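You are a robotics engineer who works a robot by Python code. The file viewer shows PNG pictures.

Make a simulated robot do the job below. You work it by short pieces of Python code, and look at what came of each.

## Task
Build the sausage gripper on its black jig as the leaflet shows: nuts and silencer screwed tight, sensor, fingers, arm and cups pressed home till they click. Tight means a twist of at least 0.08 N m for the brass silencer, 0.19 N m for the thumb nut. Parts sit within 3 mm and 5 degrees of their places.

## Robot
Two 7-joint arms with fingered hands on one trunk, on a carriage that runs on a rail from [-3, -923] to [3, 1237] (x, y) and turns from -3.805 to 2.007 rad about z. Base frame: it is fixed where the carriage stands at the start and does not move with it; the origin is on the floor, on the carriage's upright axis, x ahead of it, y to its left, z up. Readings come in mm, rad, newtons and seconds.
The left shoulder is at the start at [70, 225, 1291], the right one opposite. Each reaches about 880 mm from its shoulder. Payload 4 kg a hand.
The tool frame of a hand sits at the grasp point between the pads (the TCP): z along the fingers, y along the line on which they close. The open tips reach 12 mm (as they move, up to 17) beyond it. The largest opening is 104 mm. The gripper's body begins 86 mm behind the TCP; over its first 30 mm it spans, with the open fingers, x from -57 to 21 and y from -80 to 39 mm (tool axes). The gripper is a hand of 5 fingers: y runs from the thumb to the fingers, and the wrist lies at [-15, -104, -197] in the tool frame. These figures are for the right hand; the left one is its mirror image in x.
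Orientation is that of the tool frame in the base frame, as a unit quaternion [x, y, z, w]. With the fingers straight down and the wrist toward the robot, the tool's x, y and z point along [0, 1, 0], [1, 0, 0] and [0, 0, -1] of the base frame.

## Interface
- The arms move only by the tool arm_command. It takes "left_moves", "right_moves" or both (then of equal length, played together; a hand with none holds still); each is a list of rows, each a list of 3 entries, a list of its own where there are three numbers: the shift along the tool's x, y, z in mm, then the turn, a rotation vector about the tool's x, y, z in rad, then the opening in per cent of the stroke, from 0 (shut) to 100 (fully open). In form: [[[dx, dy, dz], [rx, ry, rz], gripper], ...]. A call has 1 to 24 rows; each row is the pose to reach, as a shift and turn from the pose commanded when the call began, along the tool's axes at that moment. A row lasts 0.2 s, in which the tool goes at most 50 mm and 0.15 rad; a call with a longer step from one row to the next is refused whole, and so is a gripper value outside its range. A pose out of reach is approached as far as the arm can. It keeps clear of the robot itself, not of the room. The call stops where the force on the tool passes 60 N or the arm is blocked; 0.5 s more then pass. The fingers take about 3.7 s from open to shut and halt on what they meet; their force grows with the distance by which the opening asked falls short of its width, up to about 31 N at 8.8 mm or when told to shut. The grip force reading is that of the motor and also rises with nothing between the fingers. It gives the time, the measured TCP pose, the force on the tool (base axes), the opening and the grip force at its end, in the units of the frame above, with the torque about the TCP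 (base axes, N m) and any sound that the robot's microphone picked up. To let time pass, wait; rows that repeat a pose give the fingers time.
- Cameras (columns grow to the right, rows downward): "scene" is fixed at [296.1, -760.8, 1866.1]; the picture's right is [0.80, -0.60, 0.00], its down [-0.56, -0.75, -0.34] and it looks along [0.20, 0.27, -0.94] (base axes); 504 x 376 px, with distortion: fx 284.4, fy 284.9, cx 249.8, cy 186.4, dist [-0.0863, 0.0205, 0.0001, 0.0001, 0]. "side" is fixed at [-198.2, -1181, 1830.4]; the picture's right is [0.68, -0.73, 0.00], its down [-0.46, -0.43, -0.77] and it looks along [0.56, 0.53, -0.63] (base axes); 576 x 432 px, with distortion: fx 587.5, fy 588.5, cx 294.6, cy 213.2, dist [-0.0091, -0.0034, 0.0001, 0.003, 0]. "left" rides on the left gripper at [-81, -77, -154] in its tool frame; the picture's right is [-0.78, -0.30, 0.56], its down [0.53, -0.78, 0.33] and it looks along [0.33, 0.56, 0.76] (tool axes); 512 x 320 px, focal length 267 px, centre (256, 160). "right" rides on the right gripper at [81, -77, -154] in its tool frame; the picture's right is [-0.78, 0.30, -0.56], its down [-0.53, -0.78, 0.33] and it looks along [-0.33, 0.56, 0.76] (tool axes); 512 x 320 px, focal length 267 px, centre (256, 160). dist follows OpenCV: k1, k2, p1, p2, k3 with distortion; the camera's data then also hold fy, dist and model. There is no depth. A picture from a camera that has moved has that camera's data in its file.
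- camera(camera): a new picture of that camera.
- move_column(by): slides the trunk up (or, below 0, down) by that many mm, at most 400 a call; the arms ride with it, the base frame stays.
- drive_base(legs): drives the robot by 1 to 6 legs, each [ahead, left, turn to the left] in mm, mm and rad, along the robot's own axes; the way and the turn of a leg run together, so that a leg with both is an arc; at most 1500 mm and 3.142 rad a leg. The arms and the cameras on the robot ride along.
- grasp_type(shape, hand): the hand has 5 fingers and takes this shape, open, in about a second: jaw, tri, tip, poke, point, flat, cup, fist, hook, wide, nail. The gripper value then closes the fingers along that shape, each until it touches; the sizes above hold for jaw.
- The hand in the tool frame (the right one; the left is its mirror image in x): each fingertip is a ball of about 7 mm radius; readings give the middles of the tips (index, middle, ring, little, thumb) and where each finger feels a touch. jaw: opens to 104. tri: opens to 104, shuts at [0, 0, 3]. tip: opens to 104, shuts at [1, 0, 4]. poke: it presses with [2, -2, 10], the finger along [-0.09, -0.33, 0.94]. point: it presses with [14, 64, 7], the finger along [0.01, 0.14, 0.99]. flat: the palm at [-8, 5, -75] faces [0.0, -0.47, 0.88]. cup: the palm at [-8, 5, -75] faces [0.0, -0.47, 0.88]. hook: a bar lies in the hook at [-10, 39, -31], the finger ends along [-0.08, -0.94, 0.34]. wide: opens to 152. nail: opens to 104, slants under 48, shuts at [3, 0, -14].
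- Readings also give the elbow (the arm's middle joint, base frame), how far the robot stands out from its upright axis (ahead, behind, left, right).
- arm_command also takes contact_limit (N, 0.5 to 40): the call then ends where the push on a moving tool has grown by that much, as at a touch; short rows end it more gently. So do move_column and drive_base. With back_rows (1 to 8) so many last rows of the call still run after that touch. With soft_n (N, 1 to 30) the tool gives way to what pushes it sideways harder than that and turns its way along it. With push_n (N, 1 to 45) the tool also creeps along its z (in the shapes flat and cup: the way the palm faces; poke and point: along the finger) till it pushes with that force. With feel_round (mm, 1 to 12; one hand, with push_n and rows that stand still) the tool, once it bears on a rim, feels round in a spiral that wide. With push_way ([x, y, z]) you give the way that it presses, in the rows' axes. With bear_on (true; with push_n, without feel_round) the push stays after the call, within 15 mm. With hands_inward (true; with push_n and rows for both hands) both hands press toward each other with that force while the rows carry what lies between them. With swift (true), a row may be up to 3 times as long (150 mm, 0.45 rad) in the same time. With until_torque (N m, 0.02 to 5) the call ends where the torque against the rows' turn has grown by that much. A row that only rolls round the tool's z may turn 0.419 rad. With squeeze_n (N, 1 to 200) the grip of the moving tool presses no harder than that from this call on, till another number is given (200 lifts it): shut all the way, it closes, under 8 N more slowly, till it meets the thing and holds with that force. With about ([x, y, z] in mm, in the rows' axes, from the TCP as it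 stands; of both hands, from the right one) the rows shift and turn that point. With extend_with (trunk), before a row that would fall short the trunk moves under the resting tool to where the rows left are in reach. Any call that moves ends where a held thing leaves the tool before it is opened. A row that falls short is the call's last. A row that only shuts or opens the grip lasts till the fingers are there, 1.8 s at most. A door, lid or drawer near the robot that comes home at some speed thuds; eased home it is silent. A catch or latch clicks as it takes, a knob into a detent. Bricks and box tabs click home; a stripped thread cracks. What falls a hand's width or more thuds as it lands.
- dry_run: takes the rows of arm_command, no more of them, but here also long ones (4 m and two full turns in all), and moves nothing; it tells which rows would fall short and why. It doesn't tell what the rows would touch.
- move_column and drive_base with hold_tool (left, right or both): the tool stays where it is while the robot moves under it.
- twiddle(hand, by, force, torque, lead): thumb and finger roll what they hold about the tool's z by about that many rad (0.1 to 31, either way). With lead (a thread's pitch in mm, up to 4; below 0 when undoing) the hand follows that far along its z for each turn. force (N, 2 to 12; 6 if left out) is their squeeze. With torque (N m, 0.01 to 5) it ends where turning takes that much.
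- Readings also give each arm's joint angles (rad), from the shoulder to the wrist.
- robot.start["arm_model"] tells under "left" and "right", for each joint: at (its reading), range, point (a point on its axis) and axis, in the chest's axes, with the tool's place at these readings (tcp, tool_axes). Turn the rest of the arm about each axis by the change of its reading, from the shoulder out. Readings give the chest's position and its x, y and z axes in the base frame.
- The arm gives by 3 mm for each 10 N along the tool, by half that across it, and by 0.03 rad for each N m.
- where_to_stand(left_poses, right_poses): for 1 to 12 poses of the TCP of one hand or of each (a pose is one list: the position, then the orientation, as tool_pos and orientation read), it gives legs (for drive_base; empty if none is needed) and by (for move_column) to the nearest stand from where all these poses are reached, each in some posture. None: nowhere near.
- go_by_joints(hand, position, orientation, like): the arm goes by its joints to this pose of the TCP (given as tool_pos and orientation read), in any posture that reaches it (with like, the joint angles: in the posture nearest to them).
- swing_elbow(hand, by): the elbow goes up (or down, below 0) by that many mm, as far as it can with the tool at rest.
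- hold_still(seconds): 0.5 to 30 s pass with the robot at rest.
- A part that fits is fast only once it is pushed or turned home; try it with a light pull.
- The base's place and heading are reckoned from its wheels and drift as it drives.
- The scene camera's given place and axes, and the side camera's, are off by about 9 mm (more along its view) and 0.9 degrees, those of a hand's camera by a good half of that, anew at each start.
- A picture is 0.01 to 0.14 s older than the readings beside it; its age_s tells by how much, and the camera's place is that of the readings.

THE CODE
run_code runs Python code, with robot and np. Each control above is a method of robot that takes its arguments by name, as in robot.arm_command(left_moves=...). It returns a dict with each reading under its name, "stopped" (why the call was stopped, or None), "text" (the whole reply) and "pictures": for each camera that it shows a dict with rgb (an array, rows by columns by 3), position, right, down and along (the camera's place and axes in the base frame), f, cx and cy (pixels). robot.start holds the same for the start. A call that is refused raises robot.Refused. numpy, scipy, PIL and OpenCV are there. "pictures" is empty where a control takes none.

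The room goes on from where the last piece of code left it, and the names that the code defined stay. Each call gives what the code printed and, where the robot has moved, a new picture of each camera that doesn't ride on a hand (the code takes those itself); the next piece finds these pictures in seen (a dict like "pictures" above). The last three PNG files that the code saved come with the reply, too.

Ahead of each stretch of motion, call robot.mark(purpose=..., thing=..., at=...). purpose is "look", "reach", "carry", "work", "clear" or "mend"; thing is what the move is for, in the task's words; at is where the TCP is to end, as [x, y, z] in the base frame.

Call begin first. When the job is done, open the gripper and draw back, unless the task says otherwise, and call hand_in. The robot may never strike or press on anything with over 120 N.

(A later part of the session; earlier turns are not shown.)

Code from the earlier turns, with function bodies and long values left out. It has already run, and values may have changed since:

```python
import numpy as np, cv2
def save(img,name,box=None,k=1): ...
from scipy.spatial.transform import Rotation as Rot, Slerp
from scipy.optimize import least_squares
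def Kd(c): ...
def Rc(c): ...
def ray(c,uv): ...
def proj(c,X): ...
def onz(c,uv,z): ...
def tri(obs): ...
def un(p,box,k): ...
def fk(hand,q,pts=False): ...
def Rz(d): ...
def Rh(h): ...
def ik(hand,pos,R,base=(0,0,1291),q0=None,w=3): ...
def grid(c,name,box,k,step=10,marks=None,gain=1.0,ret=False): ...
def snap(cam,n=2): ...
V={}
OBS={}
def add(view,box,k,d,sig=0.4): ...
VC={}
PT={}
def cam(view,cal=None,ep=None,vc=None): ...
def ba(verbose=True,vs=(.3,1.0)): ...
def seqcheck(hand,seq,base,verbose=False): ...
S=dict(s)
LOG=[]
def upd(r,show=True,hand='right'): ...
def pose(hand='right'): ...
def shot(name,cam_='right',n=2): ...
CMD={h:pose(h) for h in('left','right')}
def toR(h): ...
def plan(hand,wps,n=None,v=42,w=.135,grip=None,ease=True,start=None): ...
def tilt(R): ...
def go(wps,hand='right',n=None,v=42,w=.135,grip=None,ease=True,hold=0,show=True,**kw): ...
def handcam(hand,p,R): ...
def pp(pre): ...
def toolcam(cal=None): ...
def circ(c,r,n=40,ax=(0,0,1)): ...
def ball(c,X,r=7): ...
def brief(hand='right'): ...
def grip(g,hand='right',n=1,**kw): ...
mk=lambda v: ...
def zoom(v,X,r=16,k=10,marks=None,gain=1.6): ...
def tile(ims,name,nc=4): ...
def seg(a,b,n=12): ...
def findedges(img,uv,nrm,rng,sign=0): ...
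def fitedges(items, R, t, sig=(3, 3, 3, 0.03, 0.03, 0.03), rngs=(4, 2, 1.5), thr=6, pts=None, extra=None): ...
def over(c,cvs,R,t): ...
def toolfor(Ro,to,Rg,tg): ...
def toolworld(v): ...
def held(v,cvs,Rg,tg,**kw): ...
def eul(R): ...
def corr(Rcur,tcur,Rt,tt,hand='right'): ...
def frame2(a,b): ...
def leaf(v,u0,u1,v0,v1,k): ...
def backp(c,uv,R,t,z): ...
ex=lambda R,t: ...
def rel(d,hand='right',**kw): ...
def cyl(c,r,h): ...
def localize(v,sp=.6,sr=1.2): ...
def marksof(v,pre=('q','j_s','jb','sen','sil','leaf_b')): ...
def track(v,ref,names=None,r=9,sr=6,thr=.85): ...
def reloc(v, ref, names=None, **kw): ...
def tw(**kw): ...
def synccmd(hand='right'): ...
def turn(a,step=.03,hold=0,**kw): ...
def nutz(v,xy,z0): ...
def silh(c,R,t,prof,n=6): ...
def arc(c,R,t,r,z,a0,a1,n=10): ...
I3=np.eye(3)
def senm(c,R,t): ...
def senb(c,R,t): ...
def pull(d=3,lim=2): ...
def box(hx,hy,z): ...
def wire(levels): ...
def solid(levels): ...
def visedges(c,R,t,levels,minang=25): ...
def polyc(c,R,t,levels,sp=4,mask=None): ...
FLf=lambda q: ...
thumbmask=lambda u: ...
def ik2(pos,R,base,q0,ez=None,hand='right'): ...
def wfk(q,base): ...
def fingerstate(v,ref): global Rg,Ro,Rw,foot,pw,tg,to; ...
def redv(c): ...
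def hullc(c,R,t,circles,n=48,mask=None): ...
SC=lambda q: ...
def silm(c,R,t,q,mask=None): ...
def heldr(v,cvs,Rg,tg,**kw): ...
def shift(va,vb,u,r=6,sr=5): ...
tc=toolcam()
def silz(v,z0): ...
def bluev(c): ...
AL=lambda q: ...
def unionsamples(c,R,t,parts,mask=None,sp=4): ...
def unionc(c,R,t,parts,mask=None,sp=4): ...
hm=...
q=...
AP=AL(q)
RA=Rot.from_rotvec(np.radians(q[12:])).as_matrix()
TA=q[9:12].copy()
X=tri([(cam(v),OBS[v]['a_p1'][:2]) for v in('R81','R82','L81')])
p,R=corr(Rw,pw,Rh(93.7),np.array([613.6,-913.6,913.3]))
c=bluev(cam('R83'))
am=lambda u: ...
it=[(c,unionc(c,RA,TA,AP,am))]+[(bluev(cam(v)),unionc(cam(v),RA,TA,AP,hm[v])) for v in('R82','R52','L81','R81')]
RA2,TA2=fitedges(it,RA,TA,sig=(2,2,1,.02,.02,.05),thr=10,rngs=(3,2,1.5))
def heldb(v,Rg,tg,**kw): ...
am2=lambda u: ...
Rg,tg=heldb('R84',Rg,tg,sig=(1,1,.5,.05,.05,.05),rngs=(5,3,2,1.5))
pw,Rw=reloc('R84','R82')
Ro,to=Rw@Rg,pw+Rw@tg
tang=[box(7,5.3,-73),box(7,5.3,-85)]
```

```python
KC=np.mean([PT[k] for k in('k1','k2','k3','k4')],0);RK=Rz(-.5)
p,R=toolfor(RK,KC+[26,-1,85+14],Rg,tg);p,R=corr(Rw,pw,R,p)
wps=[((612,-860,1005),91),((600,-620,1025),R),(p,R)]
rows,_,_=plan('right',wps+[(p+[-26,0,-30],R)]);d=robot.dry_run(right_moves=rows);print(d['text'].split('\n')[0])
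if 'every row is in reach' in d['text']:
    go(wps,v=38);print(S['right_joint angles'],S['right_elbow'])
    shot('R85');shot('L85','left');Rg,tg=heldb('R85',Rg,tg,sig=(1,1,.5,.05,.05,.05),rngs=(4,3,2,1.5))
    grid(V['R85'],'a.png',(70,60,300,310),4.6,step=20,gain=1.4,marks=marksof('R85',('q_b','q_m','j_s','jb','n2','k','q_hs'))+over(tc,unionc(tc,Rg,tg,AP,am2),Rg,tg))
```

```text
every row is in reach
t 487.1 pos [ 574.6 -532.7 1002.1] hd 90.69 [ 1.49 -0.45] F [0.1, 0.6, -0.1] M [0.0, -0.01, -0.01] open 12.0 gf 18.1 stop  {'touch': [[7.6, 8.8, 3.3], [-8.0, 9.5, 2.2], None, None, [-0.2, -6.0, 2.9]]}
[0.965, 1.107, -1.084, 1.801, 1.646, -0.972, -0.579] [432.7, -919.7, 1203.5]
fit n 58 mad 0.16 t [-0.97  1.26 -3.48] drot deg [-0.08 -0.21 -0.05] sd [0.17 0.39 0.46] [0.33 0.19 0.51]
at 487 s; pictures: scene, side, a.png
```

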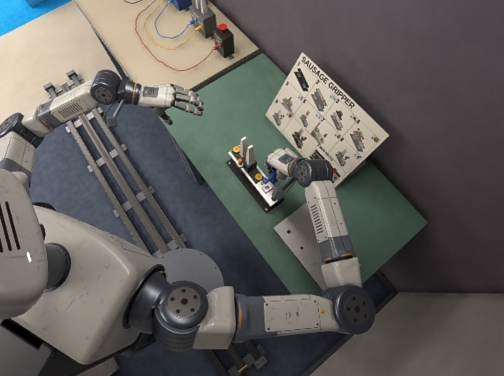

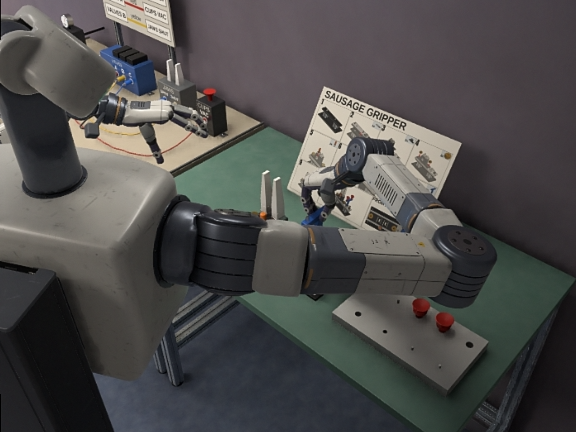

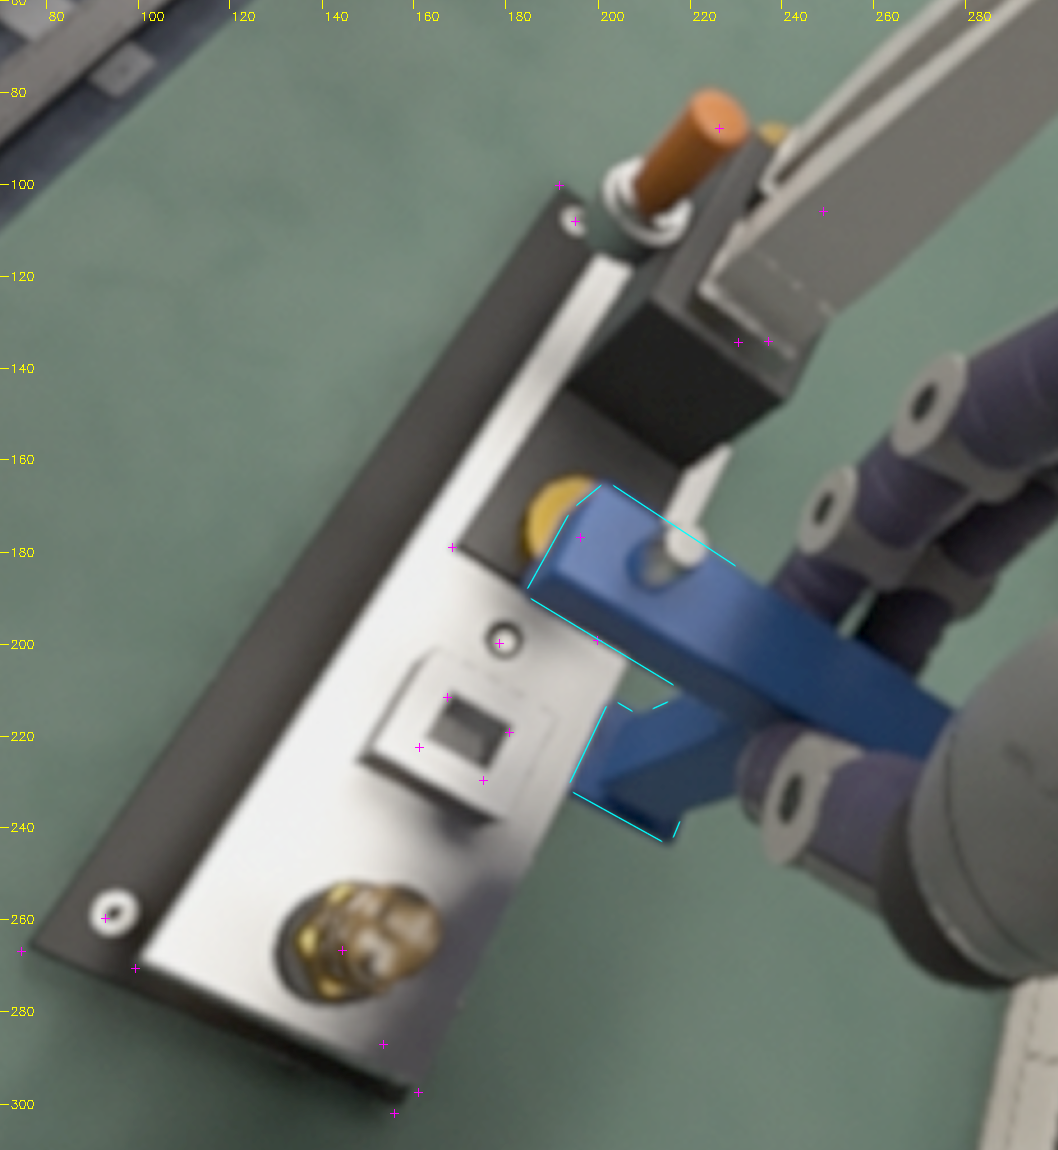

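```python
add('R85',(70,60),4.6,{'j_s_nr':(115,913),'jb_nr':(29,944,.8),'q_br':(139,960,.6),'q_hs':(505,640),'q_m2':(458,546,.7),'sn_top':(719,118,.7),'jb_nl':(563,186,.7),'w2_no':(703,291,.7),'kc':(469,732,.4)},.45)
PT['kc']=KC.copy();print(localize('R85',.8));pw,Rw=toolworld('R85');c=cam('R85')
kb=box(7.1,5.5,0);Rk,kx=fitedges([(c,[seg(kb[i]*.8+kb[i+1]*.2,kb[i]*.2+kb[i+1]*.8,6) for i in range(4)])],RK,KC,sig=(2,2,.01,1e-4,1e-4,.01),thr=5,rngs=(2,1.5))
Ro,to=Rw@Rg,pw+Rw@tg;foot=to+Ro@[0,0,-85];print('foot',foot,eul(Ro),'socket',kx)
p,R=corr(Ro,foot,RK,kx+[0,0,2.5]);p0=CMD['right'][0]
go([(p0+(p-p0)*[.8,.8,.4],R),(p,R)],n=5)
def armstate(v):
    global Rg,tg,pw,Rw,Ro,to,foot
    shot(v);pw,Rw=reloc(v,'R85',r=8);Rg,tg=heldb(v,Rg,tg,sig=(.7,.7,.3,.03,.03,.03),rngs=(3,2,1.5))
    Ro,to=Rw@Rg,pw+Rw@tg;foot=to+Ro@[0,0,-85];print('foot',foot,eul(Ro),'socket',kx)
armstate('R86');shot('L86','left');VC['L86']=VC['L81']
tile([zoom(v,kx+[0,0,25],r=rr,k=500/(2*rr)+1e-6,gain=1.5,marks=over(cam(v),unionc(cam(v),Ro,to,AP,am2 if v[0]=='R' else None),Ro,to)+over(cam(v),[kb],RK,kx)) for v,rr in[('R86',50),('L86',30)]],'a.png',2)
```

```text
[-0.497 -1.224  0.473 -0.685  0.422  0.365]
fit n 25 mad 0.17 t [ 549.22 -529.64  905.58] drot deg [-0.   -0.   -0.03] sd [0.14 0.16 0.01] [0.01 0.01 0.56]
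foot [ 575.808 -529.918  920.514] [-0.03 -0.22  0.08] socket [ 549.223 -529.641  905.581]
t 488.6 pos [ 547.4 -532.   990.7] hd 90.35 [ 1.49 -0.34] F [0.1, -0.3, 1.8] M [0.01, 0.01, 0.0] open 12.6 gf 18.0 stop  {'touch': [[7.9, 8.9, 4.3], [-7.9, 9.1, 3.5], None, None, [0.1, -7.2, 3.1]]}
reloc [ 0.01 -0.27 -0.3  -0.72 -0.12  1.15] {'j_s_nr': 0.2, 'jb_nr': 0.1, 'q_br': 0.5, 'sn_top': 0.4, 'jb_nl': 0.3}
fit n 53 mad 0.32 t [ 0.37  1.22 -3.42] drot deg [ 0.21 -2.32  1.14] sd [0.16 0.41 0.29] [0.35 0.22 0.57]
foot [ 551.804 -530.113  909.051] [-1.75 -2.5  -0.06] socket [ 549.223 -529.641  905.581]
at 489 s; pictures: scene, side, a.png
```

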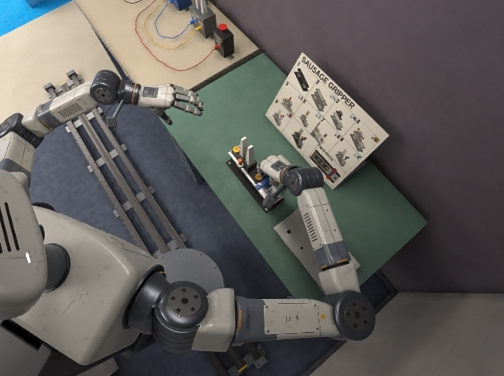

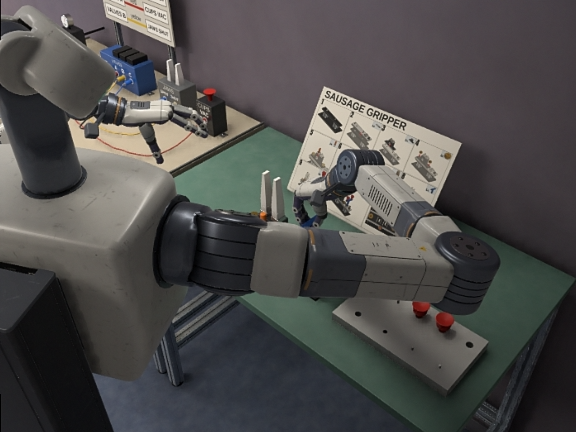

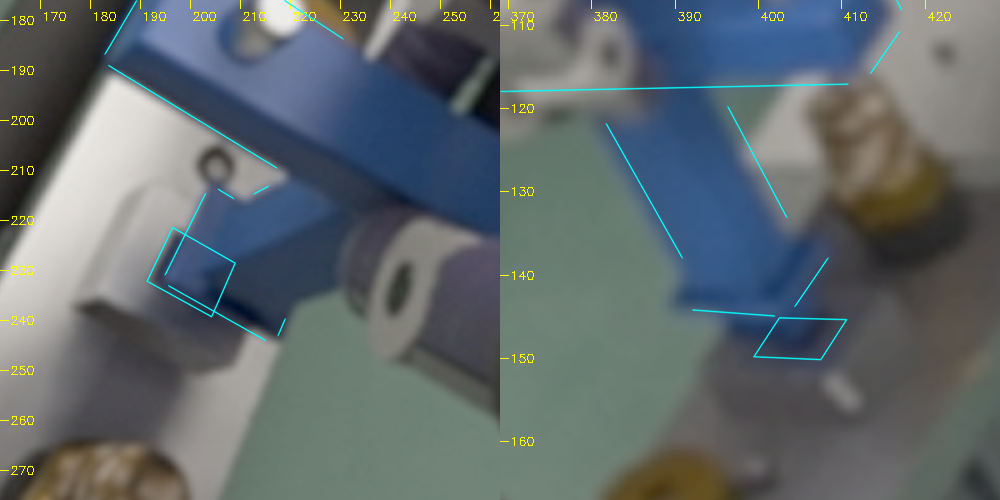

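```python
p,R=corr(Ro,foot,Slerp([0,1],Rot.from_matrix([Ro,RK]))(.6).as_matrix(),foot+[-1.5,.2,2])
go([(p,R)],n=2)
armstate('R87')
```

```text
t 489.4 pos [ 547.2 -532.   991.2] hd 91.01 [1.48 1.27] F [1.3, -0.4, -0.6] M [-0.02, 0.02, 0.04] open 12.6 gf 17.6 stop  {'touch': [[7.3, 9.0, 3.1], [-8.9, 9.4, 2.4], None, None, [-0.2, -7.8, 3.1]]}
reloc [ 0.06 -0.46 -0.2  -1.01  0.02  0.06] {'j_s_nr': 0.2, 'jb_nr': 0.1, 'q_br': 0.3, 'sn_top': 0.1, 'jb_nl': 0.1, 'w2_no': 0.2}
fit n 55 mad 0.30 t [ 0.27  1.19 -3.38] drot deg [-0.61  0.36 -0.31] sd [0.14 0.36 0.29] [0.31 0.19 0.54]
foot [ 549.76  -529.713  909.039] [-0.66 -0.6   0.45] socket [ 549.223 -529.641  905.581]
at 489 s; pictures: scene, side
```

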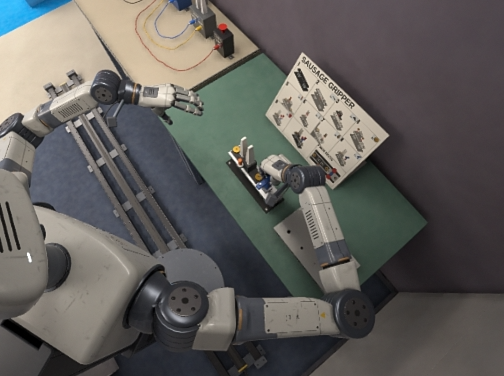

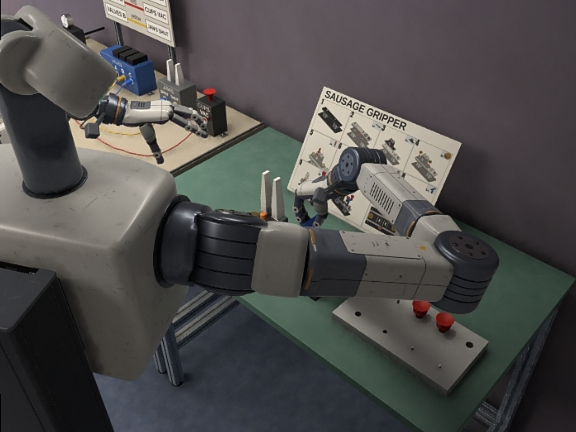

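```python
robot.mark(purpose='work',thing='blue arm',at=[547.3,-532,974])
p0,R0=CMD['right']
go([(p0+[-.2,0,-1.5],R0),(p0+[.2,.2,-22],R0)],v=1.6,ease=False,contact_limit=4);hd=LOG[-1].get('heard')
armstate('R88');print('top',to)
```

```text
t 492.3 pos [ 548.6 -531.8  977.8] hd 91.01 [1.48 1.27] F [-0.8, -0.3, -0.3] M [0.03, 0.01, -0.01] open 12.6 gf 17.4 stop stopped in row 12 (right hand): the force on the tool changed by as much as was asked {'touch': [[7.8, 8.4, 3.6], [-8.4, 8.4, 3.3], None, None, [0.2, -7.4, 3.3]], 'heard': 'snap'}
reloc [-0.01 -0.91 -0.4  -1.96 -0.    0.62] {'j_s_nr': 0.2, 'jb_nr': 0.2, 'q_br': 0.5, 'sn_top': 0.2, 'jb_nl': 0.3, 'w2_no': 0.6}
fit n 57 mad 0.17 t [ 0.21  1.17 -3.34] drot deg [ 0.44 -0.01 -0.02] sd [0.14 0.33 0.29] [0.28 0.18 0.5 ]
foot [ 549.312 -530.041  895.575] [-0.64 -0.65  0.03] socket [ 549.223 -529.641  905.581]
top [ 548.353 -530.089  980.57 ]
at 492 s; pictures: scene, side
```

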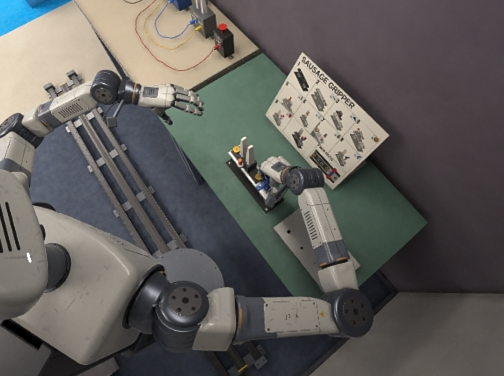

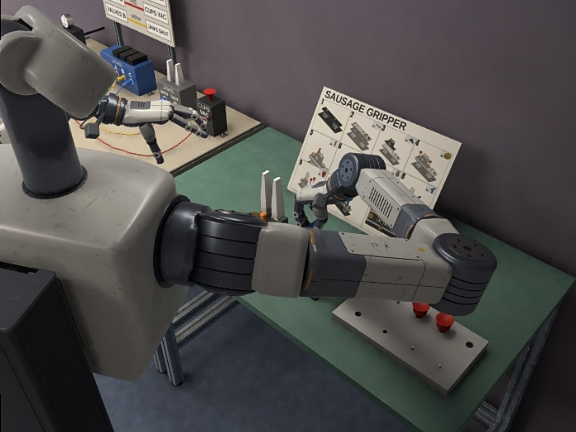

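```python
rel([0,0,-6],v=.8,ease=False,contact_limit=8)
armstate('R89');print('top',to)
pull(4,2.5)
armstate('R90');print('top',to)
shot('L90','left');VC['L90']=VC['L81']
tile([zoom(v,kx+[0,0,20],r=rr,k=500/(2*rr)+1e-6,gain=1.6) for v,rr in[('R90',40),('L90',24)]],'a.png',2)
```

```text
t 494.5 pos [ 548.6 -531.7  977.4] hd 91.02 [1.48 1.16] F [0.8, -0.2, 0.7] M [-0.04, 0.0, -0.05] open 13.5 gf 17.7 stop stopped in row 8 (right hand): the force on the tool changed by as much as was asked {'touch': [[9.2, 9.7, 3.0], [-8.6, 9.5, 3.3], None, None, [-0.2, -6.4, 3.3]]}
reloc [-1.43 -1.44 -0.69 -2.61  1.33  1.41] {'j_s_nr': 0.3, 'jb_nr': 0.2, 'q_br': 0.3, 'sn_top': 0.1, 'jb_nl': 0.3, 'w2_no': 0.5}
fit n 56 mad 0.26 t [ 0.18  1.2  -3.33] drot deg [ 0.16  0.03 -0.12] sd [0.14 0.33 0.29] [0.3  0.18 0.48]
foot [ 549.558 -530.053  895.209] [-0.62 -0.68 -0.16] socket [ 549.223 -529.641  905.581]
top [ 548.552 -529.813  980.203]
t 496.5 pos [ 548.7 -531.7  977.5] hd 91.02 [1.48 1.16] F [0.0, 0.3, -1.7] M [-0.04, -0.04, -0.04] open 13.4 gf 17.8 stop stopped in row 7 (right hand): the force on the tool changed by as much as was asked {'touch': [[9.2, 8.8, 3.4], [-8.9, 8.2, 3.6], None, None, [0.2, -7.0, 2.8]]}
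rose 0.1
reloc [-1.4  -1.51 -0.7  -2.53  1.58  0.91] {'j_s_nr': 0.3, 'jb_nr': 0.2, 'q_br': 0.2, 'sn_top': 0.2, 'jb_nl': 0.3}
fit n 57 mad 0.29 t [ 0.24  1.46 -3.32] drot deg [ 0.07  0.17 -0.68] sd [0.14 0.33 0.29] [0.29 0.18 0.48]
foot [ 549.41  -529.968  895.364] [ 0.05 -0.49 -0.22] socket [ 549.223 -529.641  905.581]
top [ 548.678 -529.648  980.36 ]
at 496 s; pictures: scene, side, a.png
```

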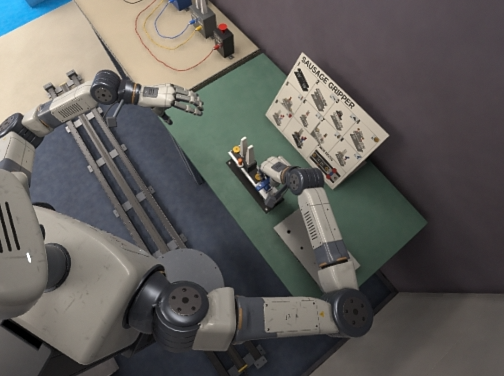

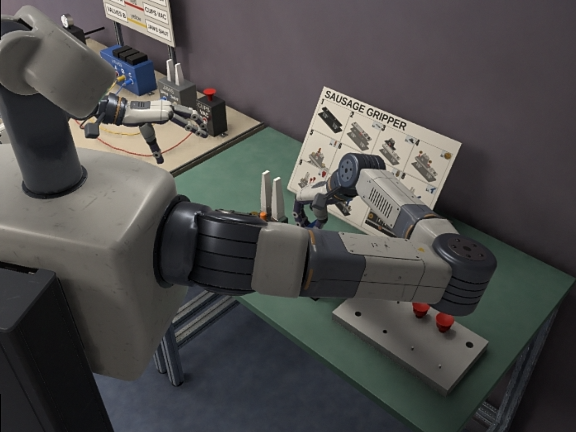

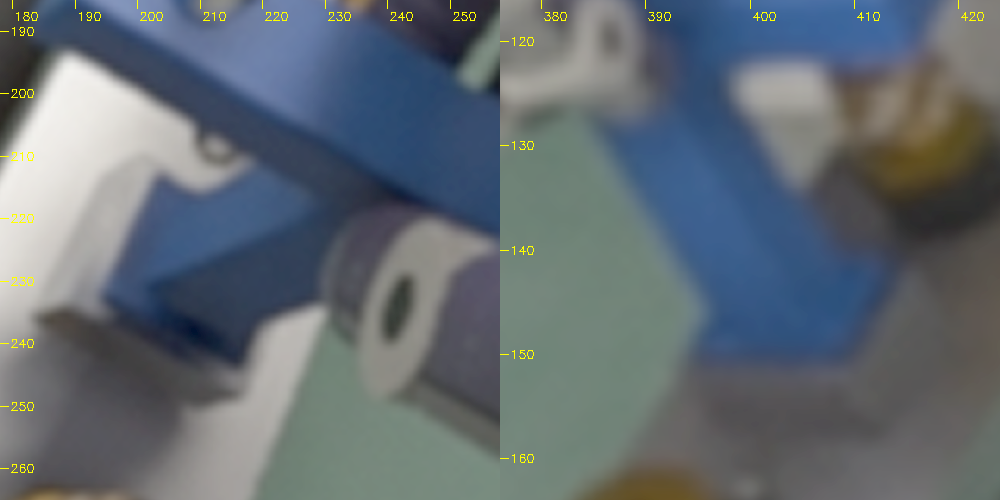

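```python
def redn(c):
    c=dict(c);im=c['rgb'].astype(float);g=np.clip(40+(im[...,0]-im[...,1])*2,0,255);c['rgb']=np.stack([g,im[...,0],im[...,1]],2).astype(np.uint8);return c
CP=[]
for n,vs in[('cup1',['R21','R22','R34','R81','R82','R35']),('cup2',['R34','R81','R82','R35','R61'])]:
    best=[]
    for r_ in(17,17.5,18):
        it=[(cam(v),[circ((0,0,0),r_,40)]) for v in vs];_,X=fitedges(it,I3,PT[n],sig=(3,3,3,1e-4,1e-4,1e-4),thr=5,rngs=(3,2,1.5));best.append(X)
    CP.append(best[1])
prof=[(17.5,0),(17.5,-1.5),(11,-11),(12.5,-15),(11,-21),(7,-23),(7,-35)]
def profc(c,R,t):
    o_=R.T@(c['position']-t);a=np.arctan2(o_[1],o_[0])+np.pi/2;e=np.array([np.cos(a),np.sin(a),0]);return [np.array([sg*e*r+[0,0,z] for r,z in prof]) for sg in(1,-1)]+[arc(c,R,t,r,z,-80,80) for r,z in prof[:1]+prof[3:5]+prof[-1:]]
tile([zoom(v,CP[0]-[0,0,15],r=rr,k=340/(2*rr)+1e-6,gain=1.7,marks=m and over(cam(v),profc(cam(v),I3,CP[0]),I3,CP[0])) for m in(None,1) for v,rr in[('R35',38),('R22',32),('L81',15),('side0',13)]],'a.png',4)
```

```text
fit n 176 mad 0.53 t [ 608.82 -794.04  880.29] drot deg [ 0. -0. -0.] sd [0.2  0.1  0.18] [0.01 0.01 0.01]
fit n 204 mad 0.42 t [ 608.83 -793.85  879.61] drot deg [-0. -0. -0.] sd [0.15 0.08 0.15] [0.01 0.01 0.01]
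fit n 211 mad 0.28 t [ 609.13 -793.77  878.78] drot deg [ 0. -0. -0.] sd [0.12 0.07 0.13] [0.01 0.01 0.01]
fit n 130 mad 0.33 t [ 608.74 -850.08  879.41] drot deg [-0. -0. -0.] sd [0.16 0.09 0.18] [0.01 0.01 0.01]
fit n 177 mad 0.54 t [ 608.19 -851.18  879.92] drot deg [-0. -0. -0.] sd [0.14 0.1  0.15] [0.01 0.01 0.01]
fit n 181 mad 0.36 t [ 608.72 -851.55  879.25] drot deg [ 0. -0. -0.] sd [0.12 0.08 0.13] [0.01 0.01 0.01]
at 496 s; pictures: a.png
```

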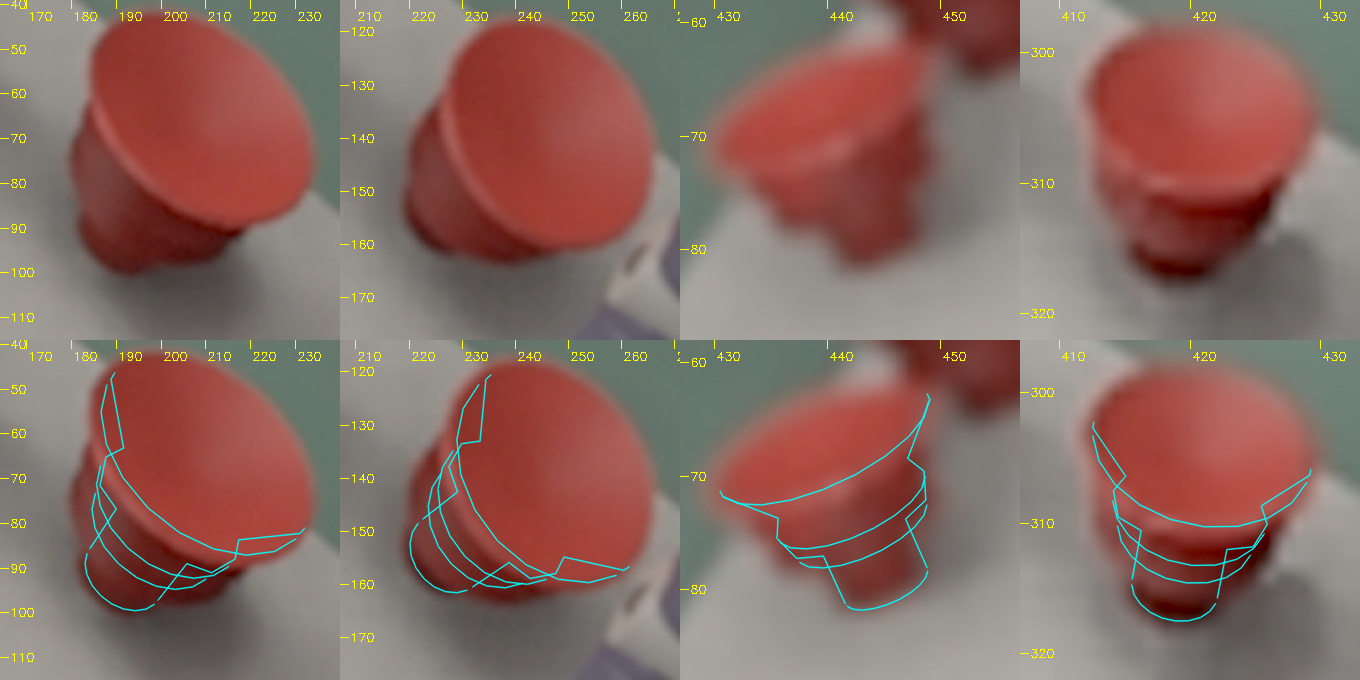

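```python
CP=[np.array([609.1,-793.8,878.9]),np.array([608.7,-851.5,879.0])];RAf,TAf=Ro.copy(),to.copy()
robot.mark(purpose='clear',thing='blue arm',at=[552,-550,1015])
grip(32)
robot.mark(purpose='reach',thing='first cup',at=[609,-794,867.5])
p0,R0=CMD['right']
go([(p0+[1,-3,25],R0),((572,-575,1020),82)],grip=50,v=25)
shot('R91');shot('L91','left')
go([((600,-750,970),55),((608.5,-795,905),45)]);print(S['right_joint angles'],S['right_fingertips'])
shot('R92')
AP_=[TAf+RAf@[x,0,9.8] for x in(-35,35)]
grid(V['R91'],'a.png',(100,30,340,320),3.6,step=20,gain=1.4,marks=marksof('R91',('q_b','q_m','j_s','jb','n2','sn','q_hs'))+[proj(cam('R91'),x) for x in AP_])
grid(V['R92'],'b.png',(0,0,340,300),3,step=20,gain=1.3,marks=marksof('R92',('t_','j_s','jb','leaf'))+[proj(cam('R92'),circ(CP[0],18.2))])
```

```text
t 498.0 pos [ 548.7 -531.7  977.7] hd 91.02 [1.48 1.16] F [-0.1, 0.7, 0.1] M [0.04, 0.01, 0.0] open 34.4 gf 0.1 stop  {'mean force': [-0.12, 0.0, -0.04]}
tips [[9.6, 23.8, 3.5], [-8.3, 24.1, 3.5], [-25.2, -6.4, -55.9], [-37.2, -8.1, -63.5], [0.0, -24.9, 2.8]]
t 499.4 pos [ 571.2 -575.6 1020.1] hd 81.74 [0.24 0.1 ] F [-0.6, -0.5, 0.0] M [0.04, 0.02, -0.02] open 51.0 gf 0.0 stop  {}
t 501.2 pos [ 606.9 -794.5  904. ] hd 45.08 [0.3  0.12] F [-0.3, -1.0, 0.5] M [0.02, 0.01, -0.02] open 50.9 gf 0.1 stop  {}
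[0.585, 1.616, -1.225, 1.759, 1.745, -0.304, -0.351] [[9.2, 33.0, 3.8], [-6.9, 32.7, 4.7], [-24.7, -6.3, -54.5], [-35.6, -9.1, -62.6], [-0.8, -34.0, 2.4]]
at 501 s; pictures: scene, side, a.png, b.png
```

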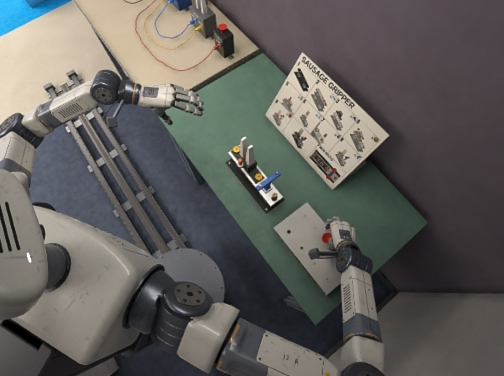

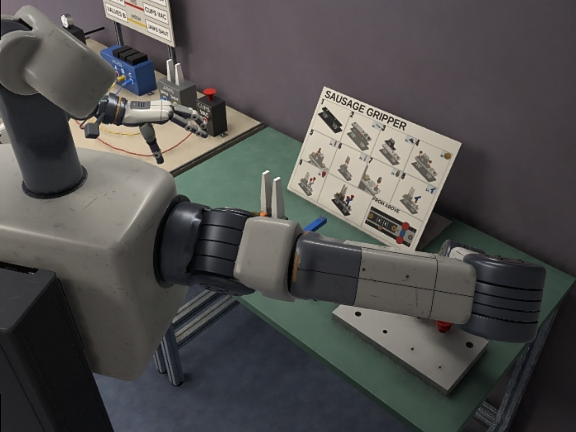

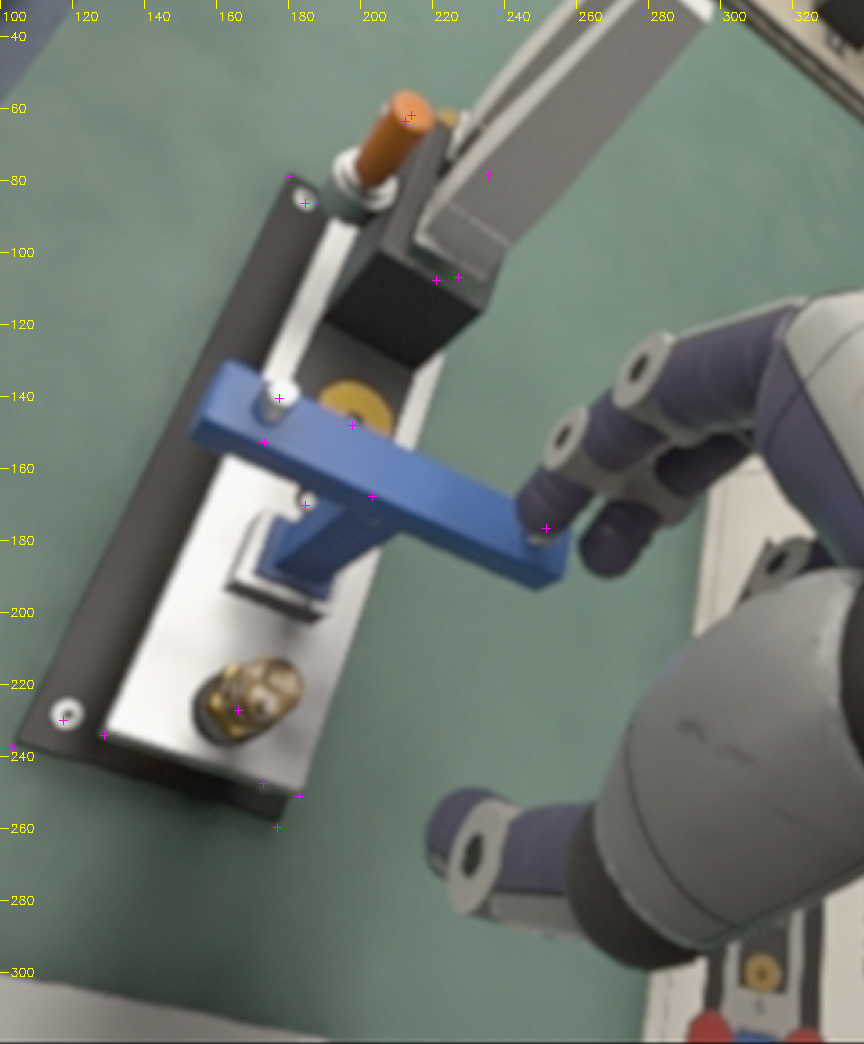

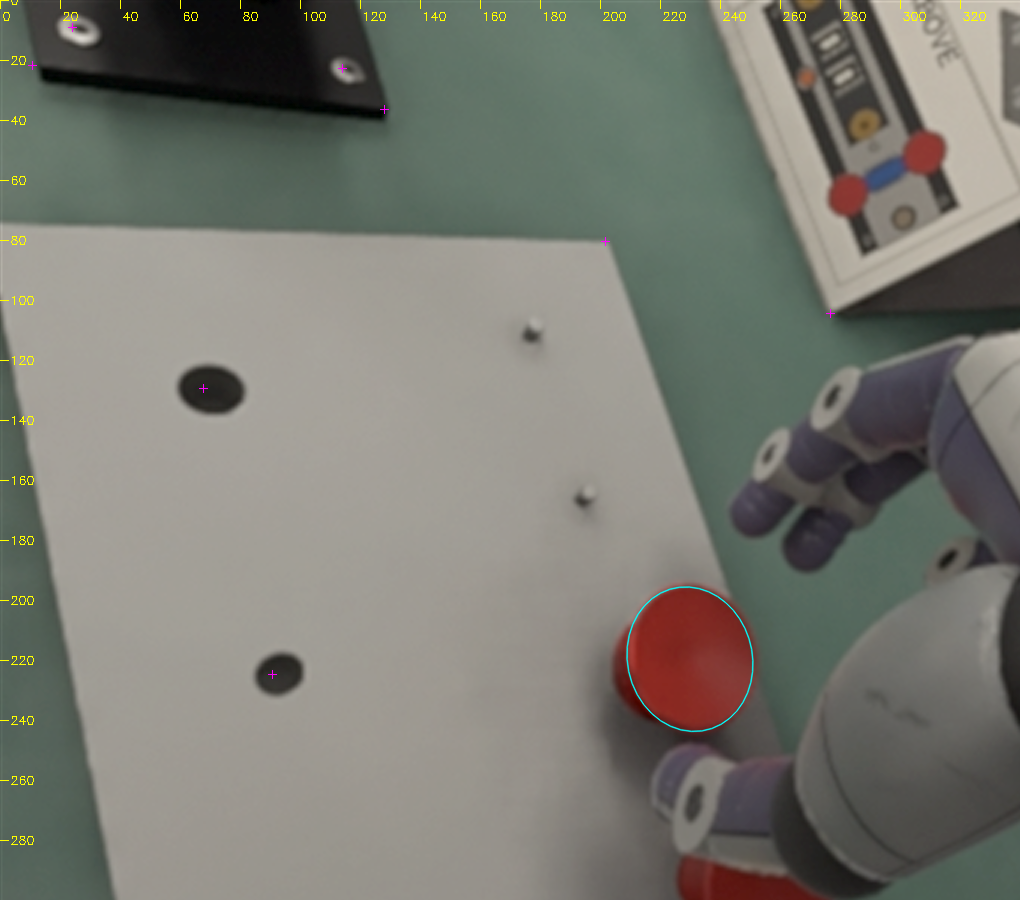

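```python
add('R91',(100,30),3.6,{'j_s_nr':(67,713),'jb_nr':(15,740,.8),'q_br':(105,728,.6),'q_bl':(302,789,.7),'sn_top':(411,112,.7),'jb_nl':(290,172,.7),'j_s_nl':(305,199,.6),'w2_no':(417,238,.7),'jb_fr':(280,821,.8),'b_p1':(282,395)},.45);print(localize('R91',.8))
add('R92',(0,0),3,{'t_h1':(211.5,389),'t_h2':(279.5,674),'t_fl':(609,241),'leaf_br':(833,314),'j_s_nr':(80,29,.8),'j_s_fr':(348,69,.8)},.45);print(localize('R92',.8))
def cupm(c,R,t,mask=None):
    cv=[arc(c,R,t,18.1,0,65,295,30),arc(c,R,t,18.1,-1,-55,55,14),arc(c,R,t,CQ[0],CQ[1],-45,45,12)]
    if mask is not None:
        out=[]
        for cu in cv:
            ok=mask(proj(c,cu@R.T+t));out+=[cu[g] for g in np.split(np.arange(len(cu)),np.where(np.diff(ok))[0]+1) if ok[g[0]] and len(g)>1]
        cv=out
    return cv
CQ=[13.3,-23]
c=cam('R92');_,X=fitedges([(c,cupm(c,I3,CP[0])[:2])],I3,CP[0],sig=(2,2,.01,1e-4,1e-4,1e-4),thr=4,rngs=(3,2,1.5));pw,Rw=toolworld('R92');print(pw,Rw.T@(X-pw))
d=X-pw;d[2]=867.5-pw[2]
rel(d,v=9,contact_limit=4)
shot('R93');pw,Rw=reloc('R93','R92');c=cam('R93');_,X=fitedges([(c,cupm(c,I3,CP[0])[:2])],I3,CP[0],sig=(2,2,.01,1e-4,1e-4,1e-4),thr=4,rngs=(3,2,1.5))
Rg,tg=Rw.T.copy(),Rw.T@(X-pw);print(tg)
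tile([grid(V['R93'],'',(205,155,315,280),5,step=20,gain=1.6,marks=m and over(c,cupm(c,I3,X)+[arc(c,I3,X,7,-35,-60,60)],I3,X),ret=True) for m in(None,1)],'a.png',2)
```

```text
[ 0.009 -1.415 -0.013 -1.05  -0.035 -0.302]
[-1.311  0.362 -0.039  0.121  0.672  0.225]
fit n 45 mad 0.27 t [ 608.62 -793.22  878.9 ] drot deg [-0. -0.  0.] sd [0.14 0.11 0.01] [0.01 0.01 0.01]
[ 608.383 -793.714  904.69 ] [ 0.004  0.533 25.79 ]
t 503.1 pos [ 608.7 -794.5  867.1] hd 45.18 [0.19 0.17] F [0.1, -0.1, -0.1] M [-0.02, 0.0, 0.02] open 50.9 gf 0.1 stop  {}
reloc [ 0.82 -1.13  0.08 -0.73 -0.42 -0.74] {'t_h1': 0.1, 't_h2': 0.2, 't_fl': 0.2, 'leaf_br': 0.5}
fit n 43 mad 0.26 t [ 607.94 -792.98  878.9 ] drot deg [ 0. -0. -0.] sd [0.11 0.11 0.01] [0.01 0.01 0.01]
[  1.409  -0.407 -11.306]
at 503 s; pictures: scene, side, a.png
```

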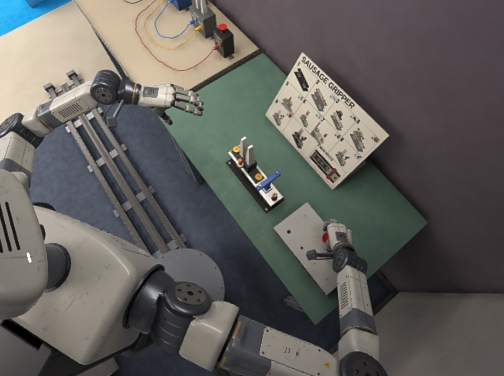

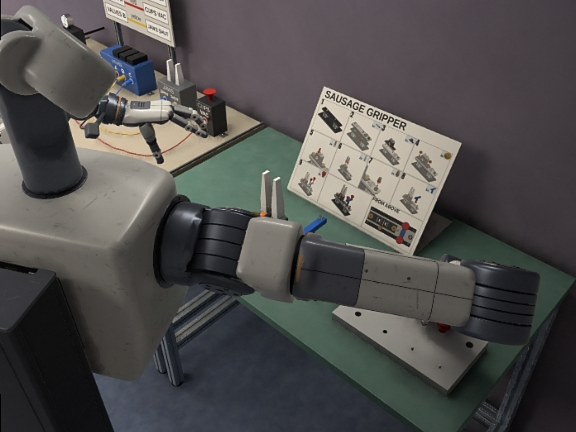

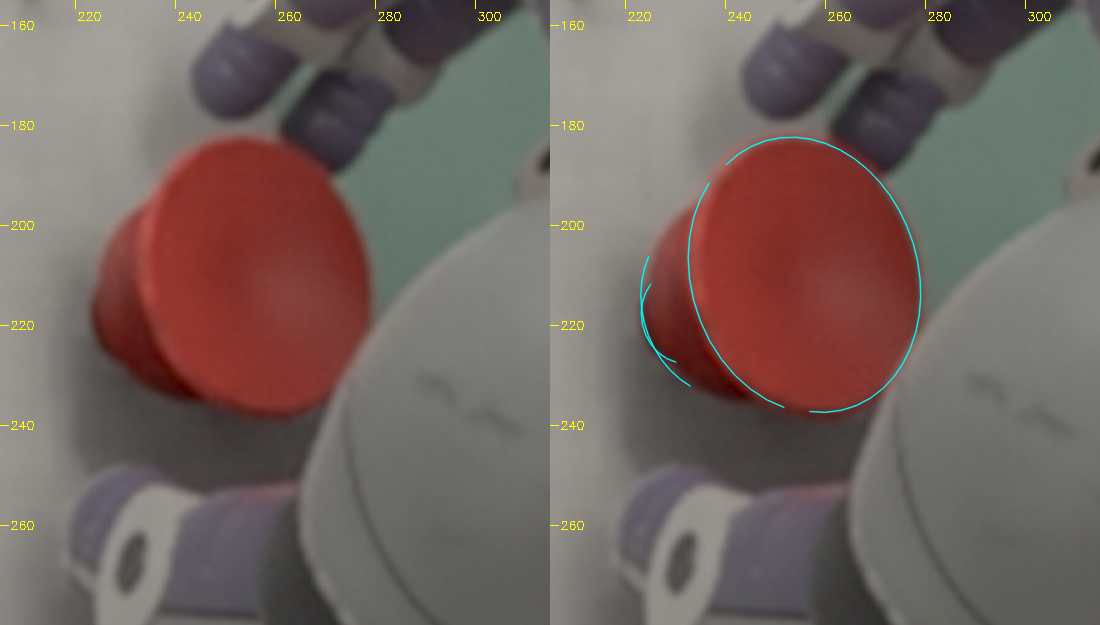

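```python
CQ=[13,-22.2]
cm=lambda u:~(((u[:,0]>226)&(u[:,1]>227))|((u[:,0]>270)&(u[:,1]>212)))
Rb,tb=held('R93',cupm(tc,Rg,tg,cm),Rg,tg,sig=(1.5,1.5,.3,.05,.05,1e-4),thr=4,rngs=(2,1.5))
grip(0,squeeze_n=12)
shot('R94')
robot.mark(purpose='carry',thing='first cup',at=[583.7,-530,1005])
rel([0,0,24],v=6,contact_limit=8)
shot('R95');shot('L95','left');ims=[];R_,t_=Rg,tg
for v in('R94','R95'):
    R_,t_=held(v,cupm(tc,R_,t_,cm),R_,t_,sig=(1.5,1.5,.5,.07,.07,1e-4),thr=4,rngs=(5,3,2,1.5))
    ims.append(grid(V[v],'',(205,160,305,260),4.5,step=20,gain=1.6,marks=over(tc,cupm(tc,R_,t_,cm),R_,t_),ret=True))
VC['L95']=VC['L81'];ims.append(zoom('L95',CP[0]+[0,0,10],r=15,k=15,gain=1.5));print(R_[:,2],t_)
tile(ims,'a.png',3)
```

```text
fit n 36 mad 0.15 t [  1.37  -0.61 -11.35] drot deg [-0.87 -0.07  0.  ] sd [0.16 0.21 0.29] [0.92 0.7  0.01]
t 505.1 pos [ 608.7 -794.5  867.2] hd 45.18 [0.09 0.21] F [-0.2, -1.0, -0.5] M [0.02, -0.01, 0.02] open 26.3 gf 8.5 stop  {'mean force': [-0.03, 0.01, -0.05], 'touch': [[7.2, 15.8, 1.7], [-6.5, 14.8, 2.9], None, None, [1.1, -14.9, 2.4]]}
tips [[8.6, 20.1, 3.7], [-9.1, 18.5, 2.9], [-23.8, -6.9, -59.6], [-36.8, -8.0, -66.0], [0.4, -19.7, 3.2]]
t 506.7 pos [ 608.5 -794.8  892.2] hd 45.18 [0.09 0.21] F [0.2, -0.6, -1.3] M [0.01, 0.0, 0.0] open 26.0 gf 8.5 stop  {'touch': [[6.1, 15.7, 2.0], [-5.4, 14.6, 1.8], None, None, [1.4, -15.4, 2.2]]}
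fit n 34 mad 0.31 t [  1.76   1.54 -11.43] drot deg [ 0.28 -1.29  0.  ] sd [0.24 0.31 0.46] [1.17 0.83 0.01]
fit n 37 mad 0.26 t [  2.26   1.48 -11.55] drot deg [ 0.8  -1.57  0.  ] sd [0.24 0.3  0.45] [1.12 0.89 0.01]
[ 0.054  0.02  -0.998] [  2.264   1.48  -11.545]
at 507 s; pictures: scene, side, a.png
```

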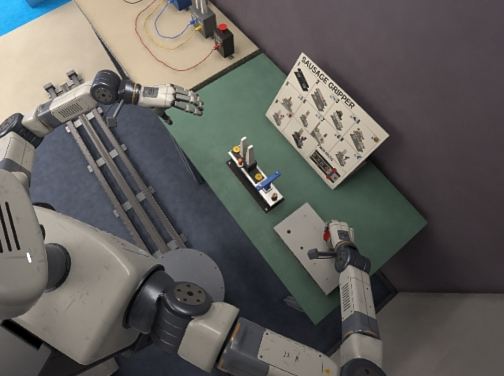

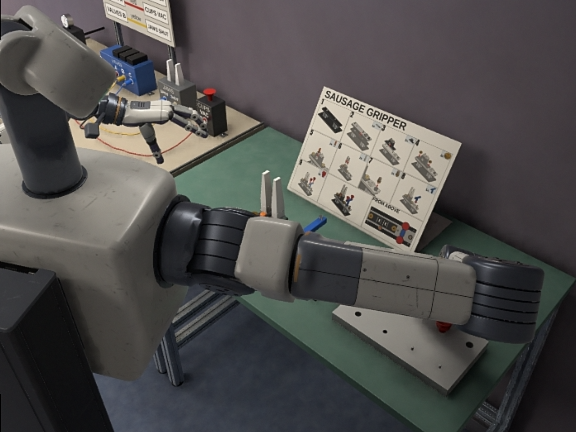

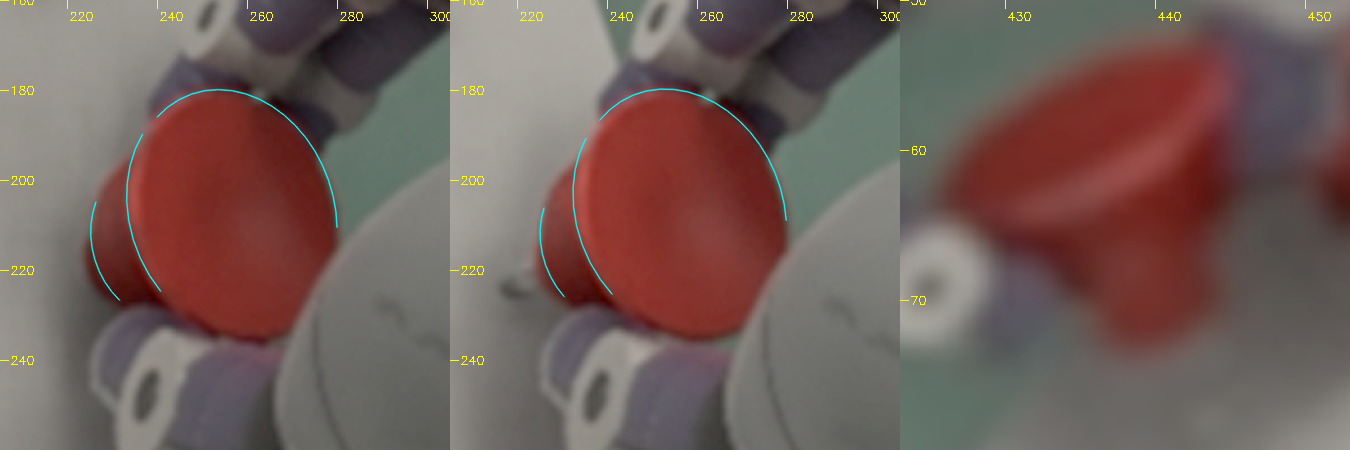

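```python
def cupm(c,R,t,mask=None):
    cv=[arc(c,R,t,18.1,0,65,295,40),arc(c,R,t,18.0,-.6,-60,60,18),arc(c,R,t,CQ[0],CQ[1],-70,-25,8),arc(c,R,t,CQ[0],CQ[1],25,70,8),arc(c,R,t,7,-35,-40,40,8)]
    if mask is not None:
        out=[]
        for cu in cv:
            ok=mask(proj(c,cu@R.T+t));out+=[cu[g] for g in np.split(np.arange(len(cu)),np.where(np.diff(ok))[0]+1) if ok[g[0]] and len(g)>1]
        cv=out
    return cv
cm=lambda u:~(((u[:,0]<250)&(u[:,0]>227)&(u[:,1]>225.5+np.maximum(u[:,0]-240,0)*.7))|((u[:,0]>268)&(u[:,1]>212)))
Rb,tb=held('R93',cupm(tc,Rg,tg,cm),Rg,tg,sig=(1.5,1.5,.3,.05,.05,1e-4),thr=4,rngs=(2,1.5));print(Rb[:,2])
Rg,tg=held('R95',cupm(tc,R_,t_,cm),R_,t_,sig=(1.5,1.5,.5,.07,.07,1e-4),thr=4,rngs=(3,2,1.5));print(Rg[:,2],tg+Rg@[0,0,-35.4])
Rt=Rh(70);Rt=Rot.from_rotvec(np.cross(Rt@Rg[:,2],[0,0,1])*.8).as_matrix()@Rt
p=AP_[1]+[24,-14,10]-Rt@(tg+Rg@[0,0,-35.4]);print(p)
wps=[((610,-740,965),52),((612,-590,1030),Rt),(p,Rt)]
rows,_,_=plan('right',wps+[(p+[-24,14,-22],Rt)]);d=robot.dry_run(right_moves=rows);print(d['text'].split('\n')[0])
if 'every row is in reach' in d['text']:
    go(wps,v=38);print(S['right_joint angles'],S['right_elbow'])
    shot('R96');shot('L96','left');pw,Rw=reloc('R96','R91',r=8)
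    Rg,tg=held('R96',cupm(tc,Rg,tg,cm),Rg,tg,sig=(1.5,1.5,.5,.07,.07,1e-4),thr=4,rngs=(3,2,1.5));print(Rg[:,2],tg+Rg@[0,0,-35.4])
    grid(V['R96'],'a.png',(40,40,320,300),4,step=20,gain=1.4,marks=marksof('R96',('q_b','j_s','jb','n2','sn','q_hs'))+[proj(cam('R96'),x) for x in AP_]+over(tc,cupm(tc,Rg,tg,cm),Rg,tg))
```

```text
fit n 58 mad 0.27 t [  1.63  -0.61 -11.34] drot deg [-0.98 -0.02 -0.  ] sd [0.16 0.18 0.27] [0.69 0.45 0.01]
[ 0.005 -0.016 -1.   ]
fit n 62 mad 0.38 t [  2.46   0.69 -12.15] drot deg [-1.18  0.75  0.  ] sd [0.22 0.26 0.43] [0.71 0.46 0.01]
[ 0.041 -0.001 -0.999] [ 0.996  0.715 23.218]
[ 609.009 -544.843 1023.633]
every row is in reach
t 509.0 pos [ 609.7 -544.4 1024. ] hd 69.83 [0.79 1.84] F [0.2, 0.1, 0.5] M [-0.02, 0.01, 0.0] open 26.0 gf 7.9 stop  {'touch': [[6.8, 15.4, 3.8], [-6.0, 15.0, 1.0], None, None, [0.9, -14.8, 1.4]]}
[0.981, 1.126, -1.04, 1.806, 1.456, -0.977, -0.15] [432.3, -925.9, 1209.6]
reloc [ 0.96 -1.01  0.03 -1.52 -0.49 -0.5 ] {'jb_nr': 0.6, 'q_br': 0.1, 'q_bl': 0.6, 'w2_no': 0.4}
fit n 61 mad 0.46 t [  2.74   0.31 -12.88] drot deg [0.03 0.22 0.  ] sd [0.23 0.25 0.43] [0.69 0.46 0.01]
[ 0.037 -0.    -0.999] [ 1.413  0.325 22.494]
at 509 s; pictures: scene, side, a.png
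```

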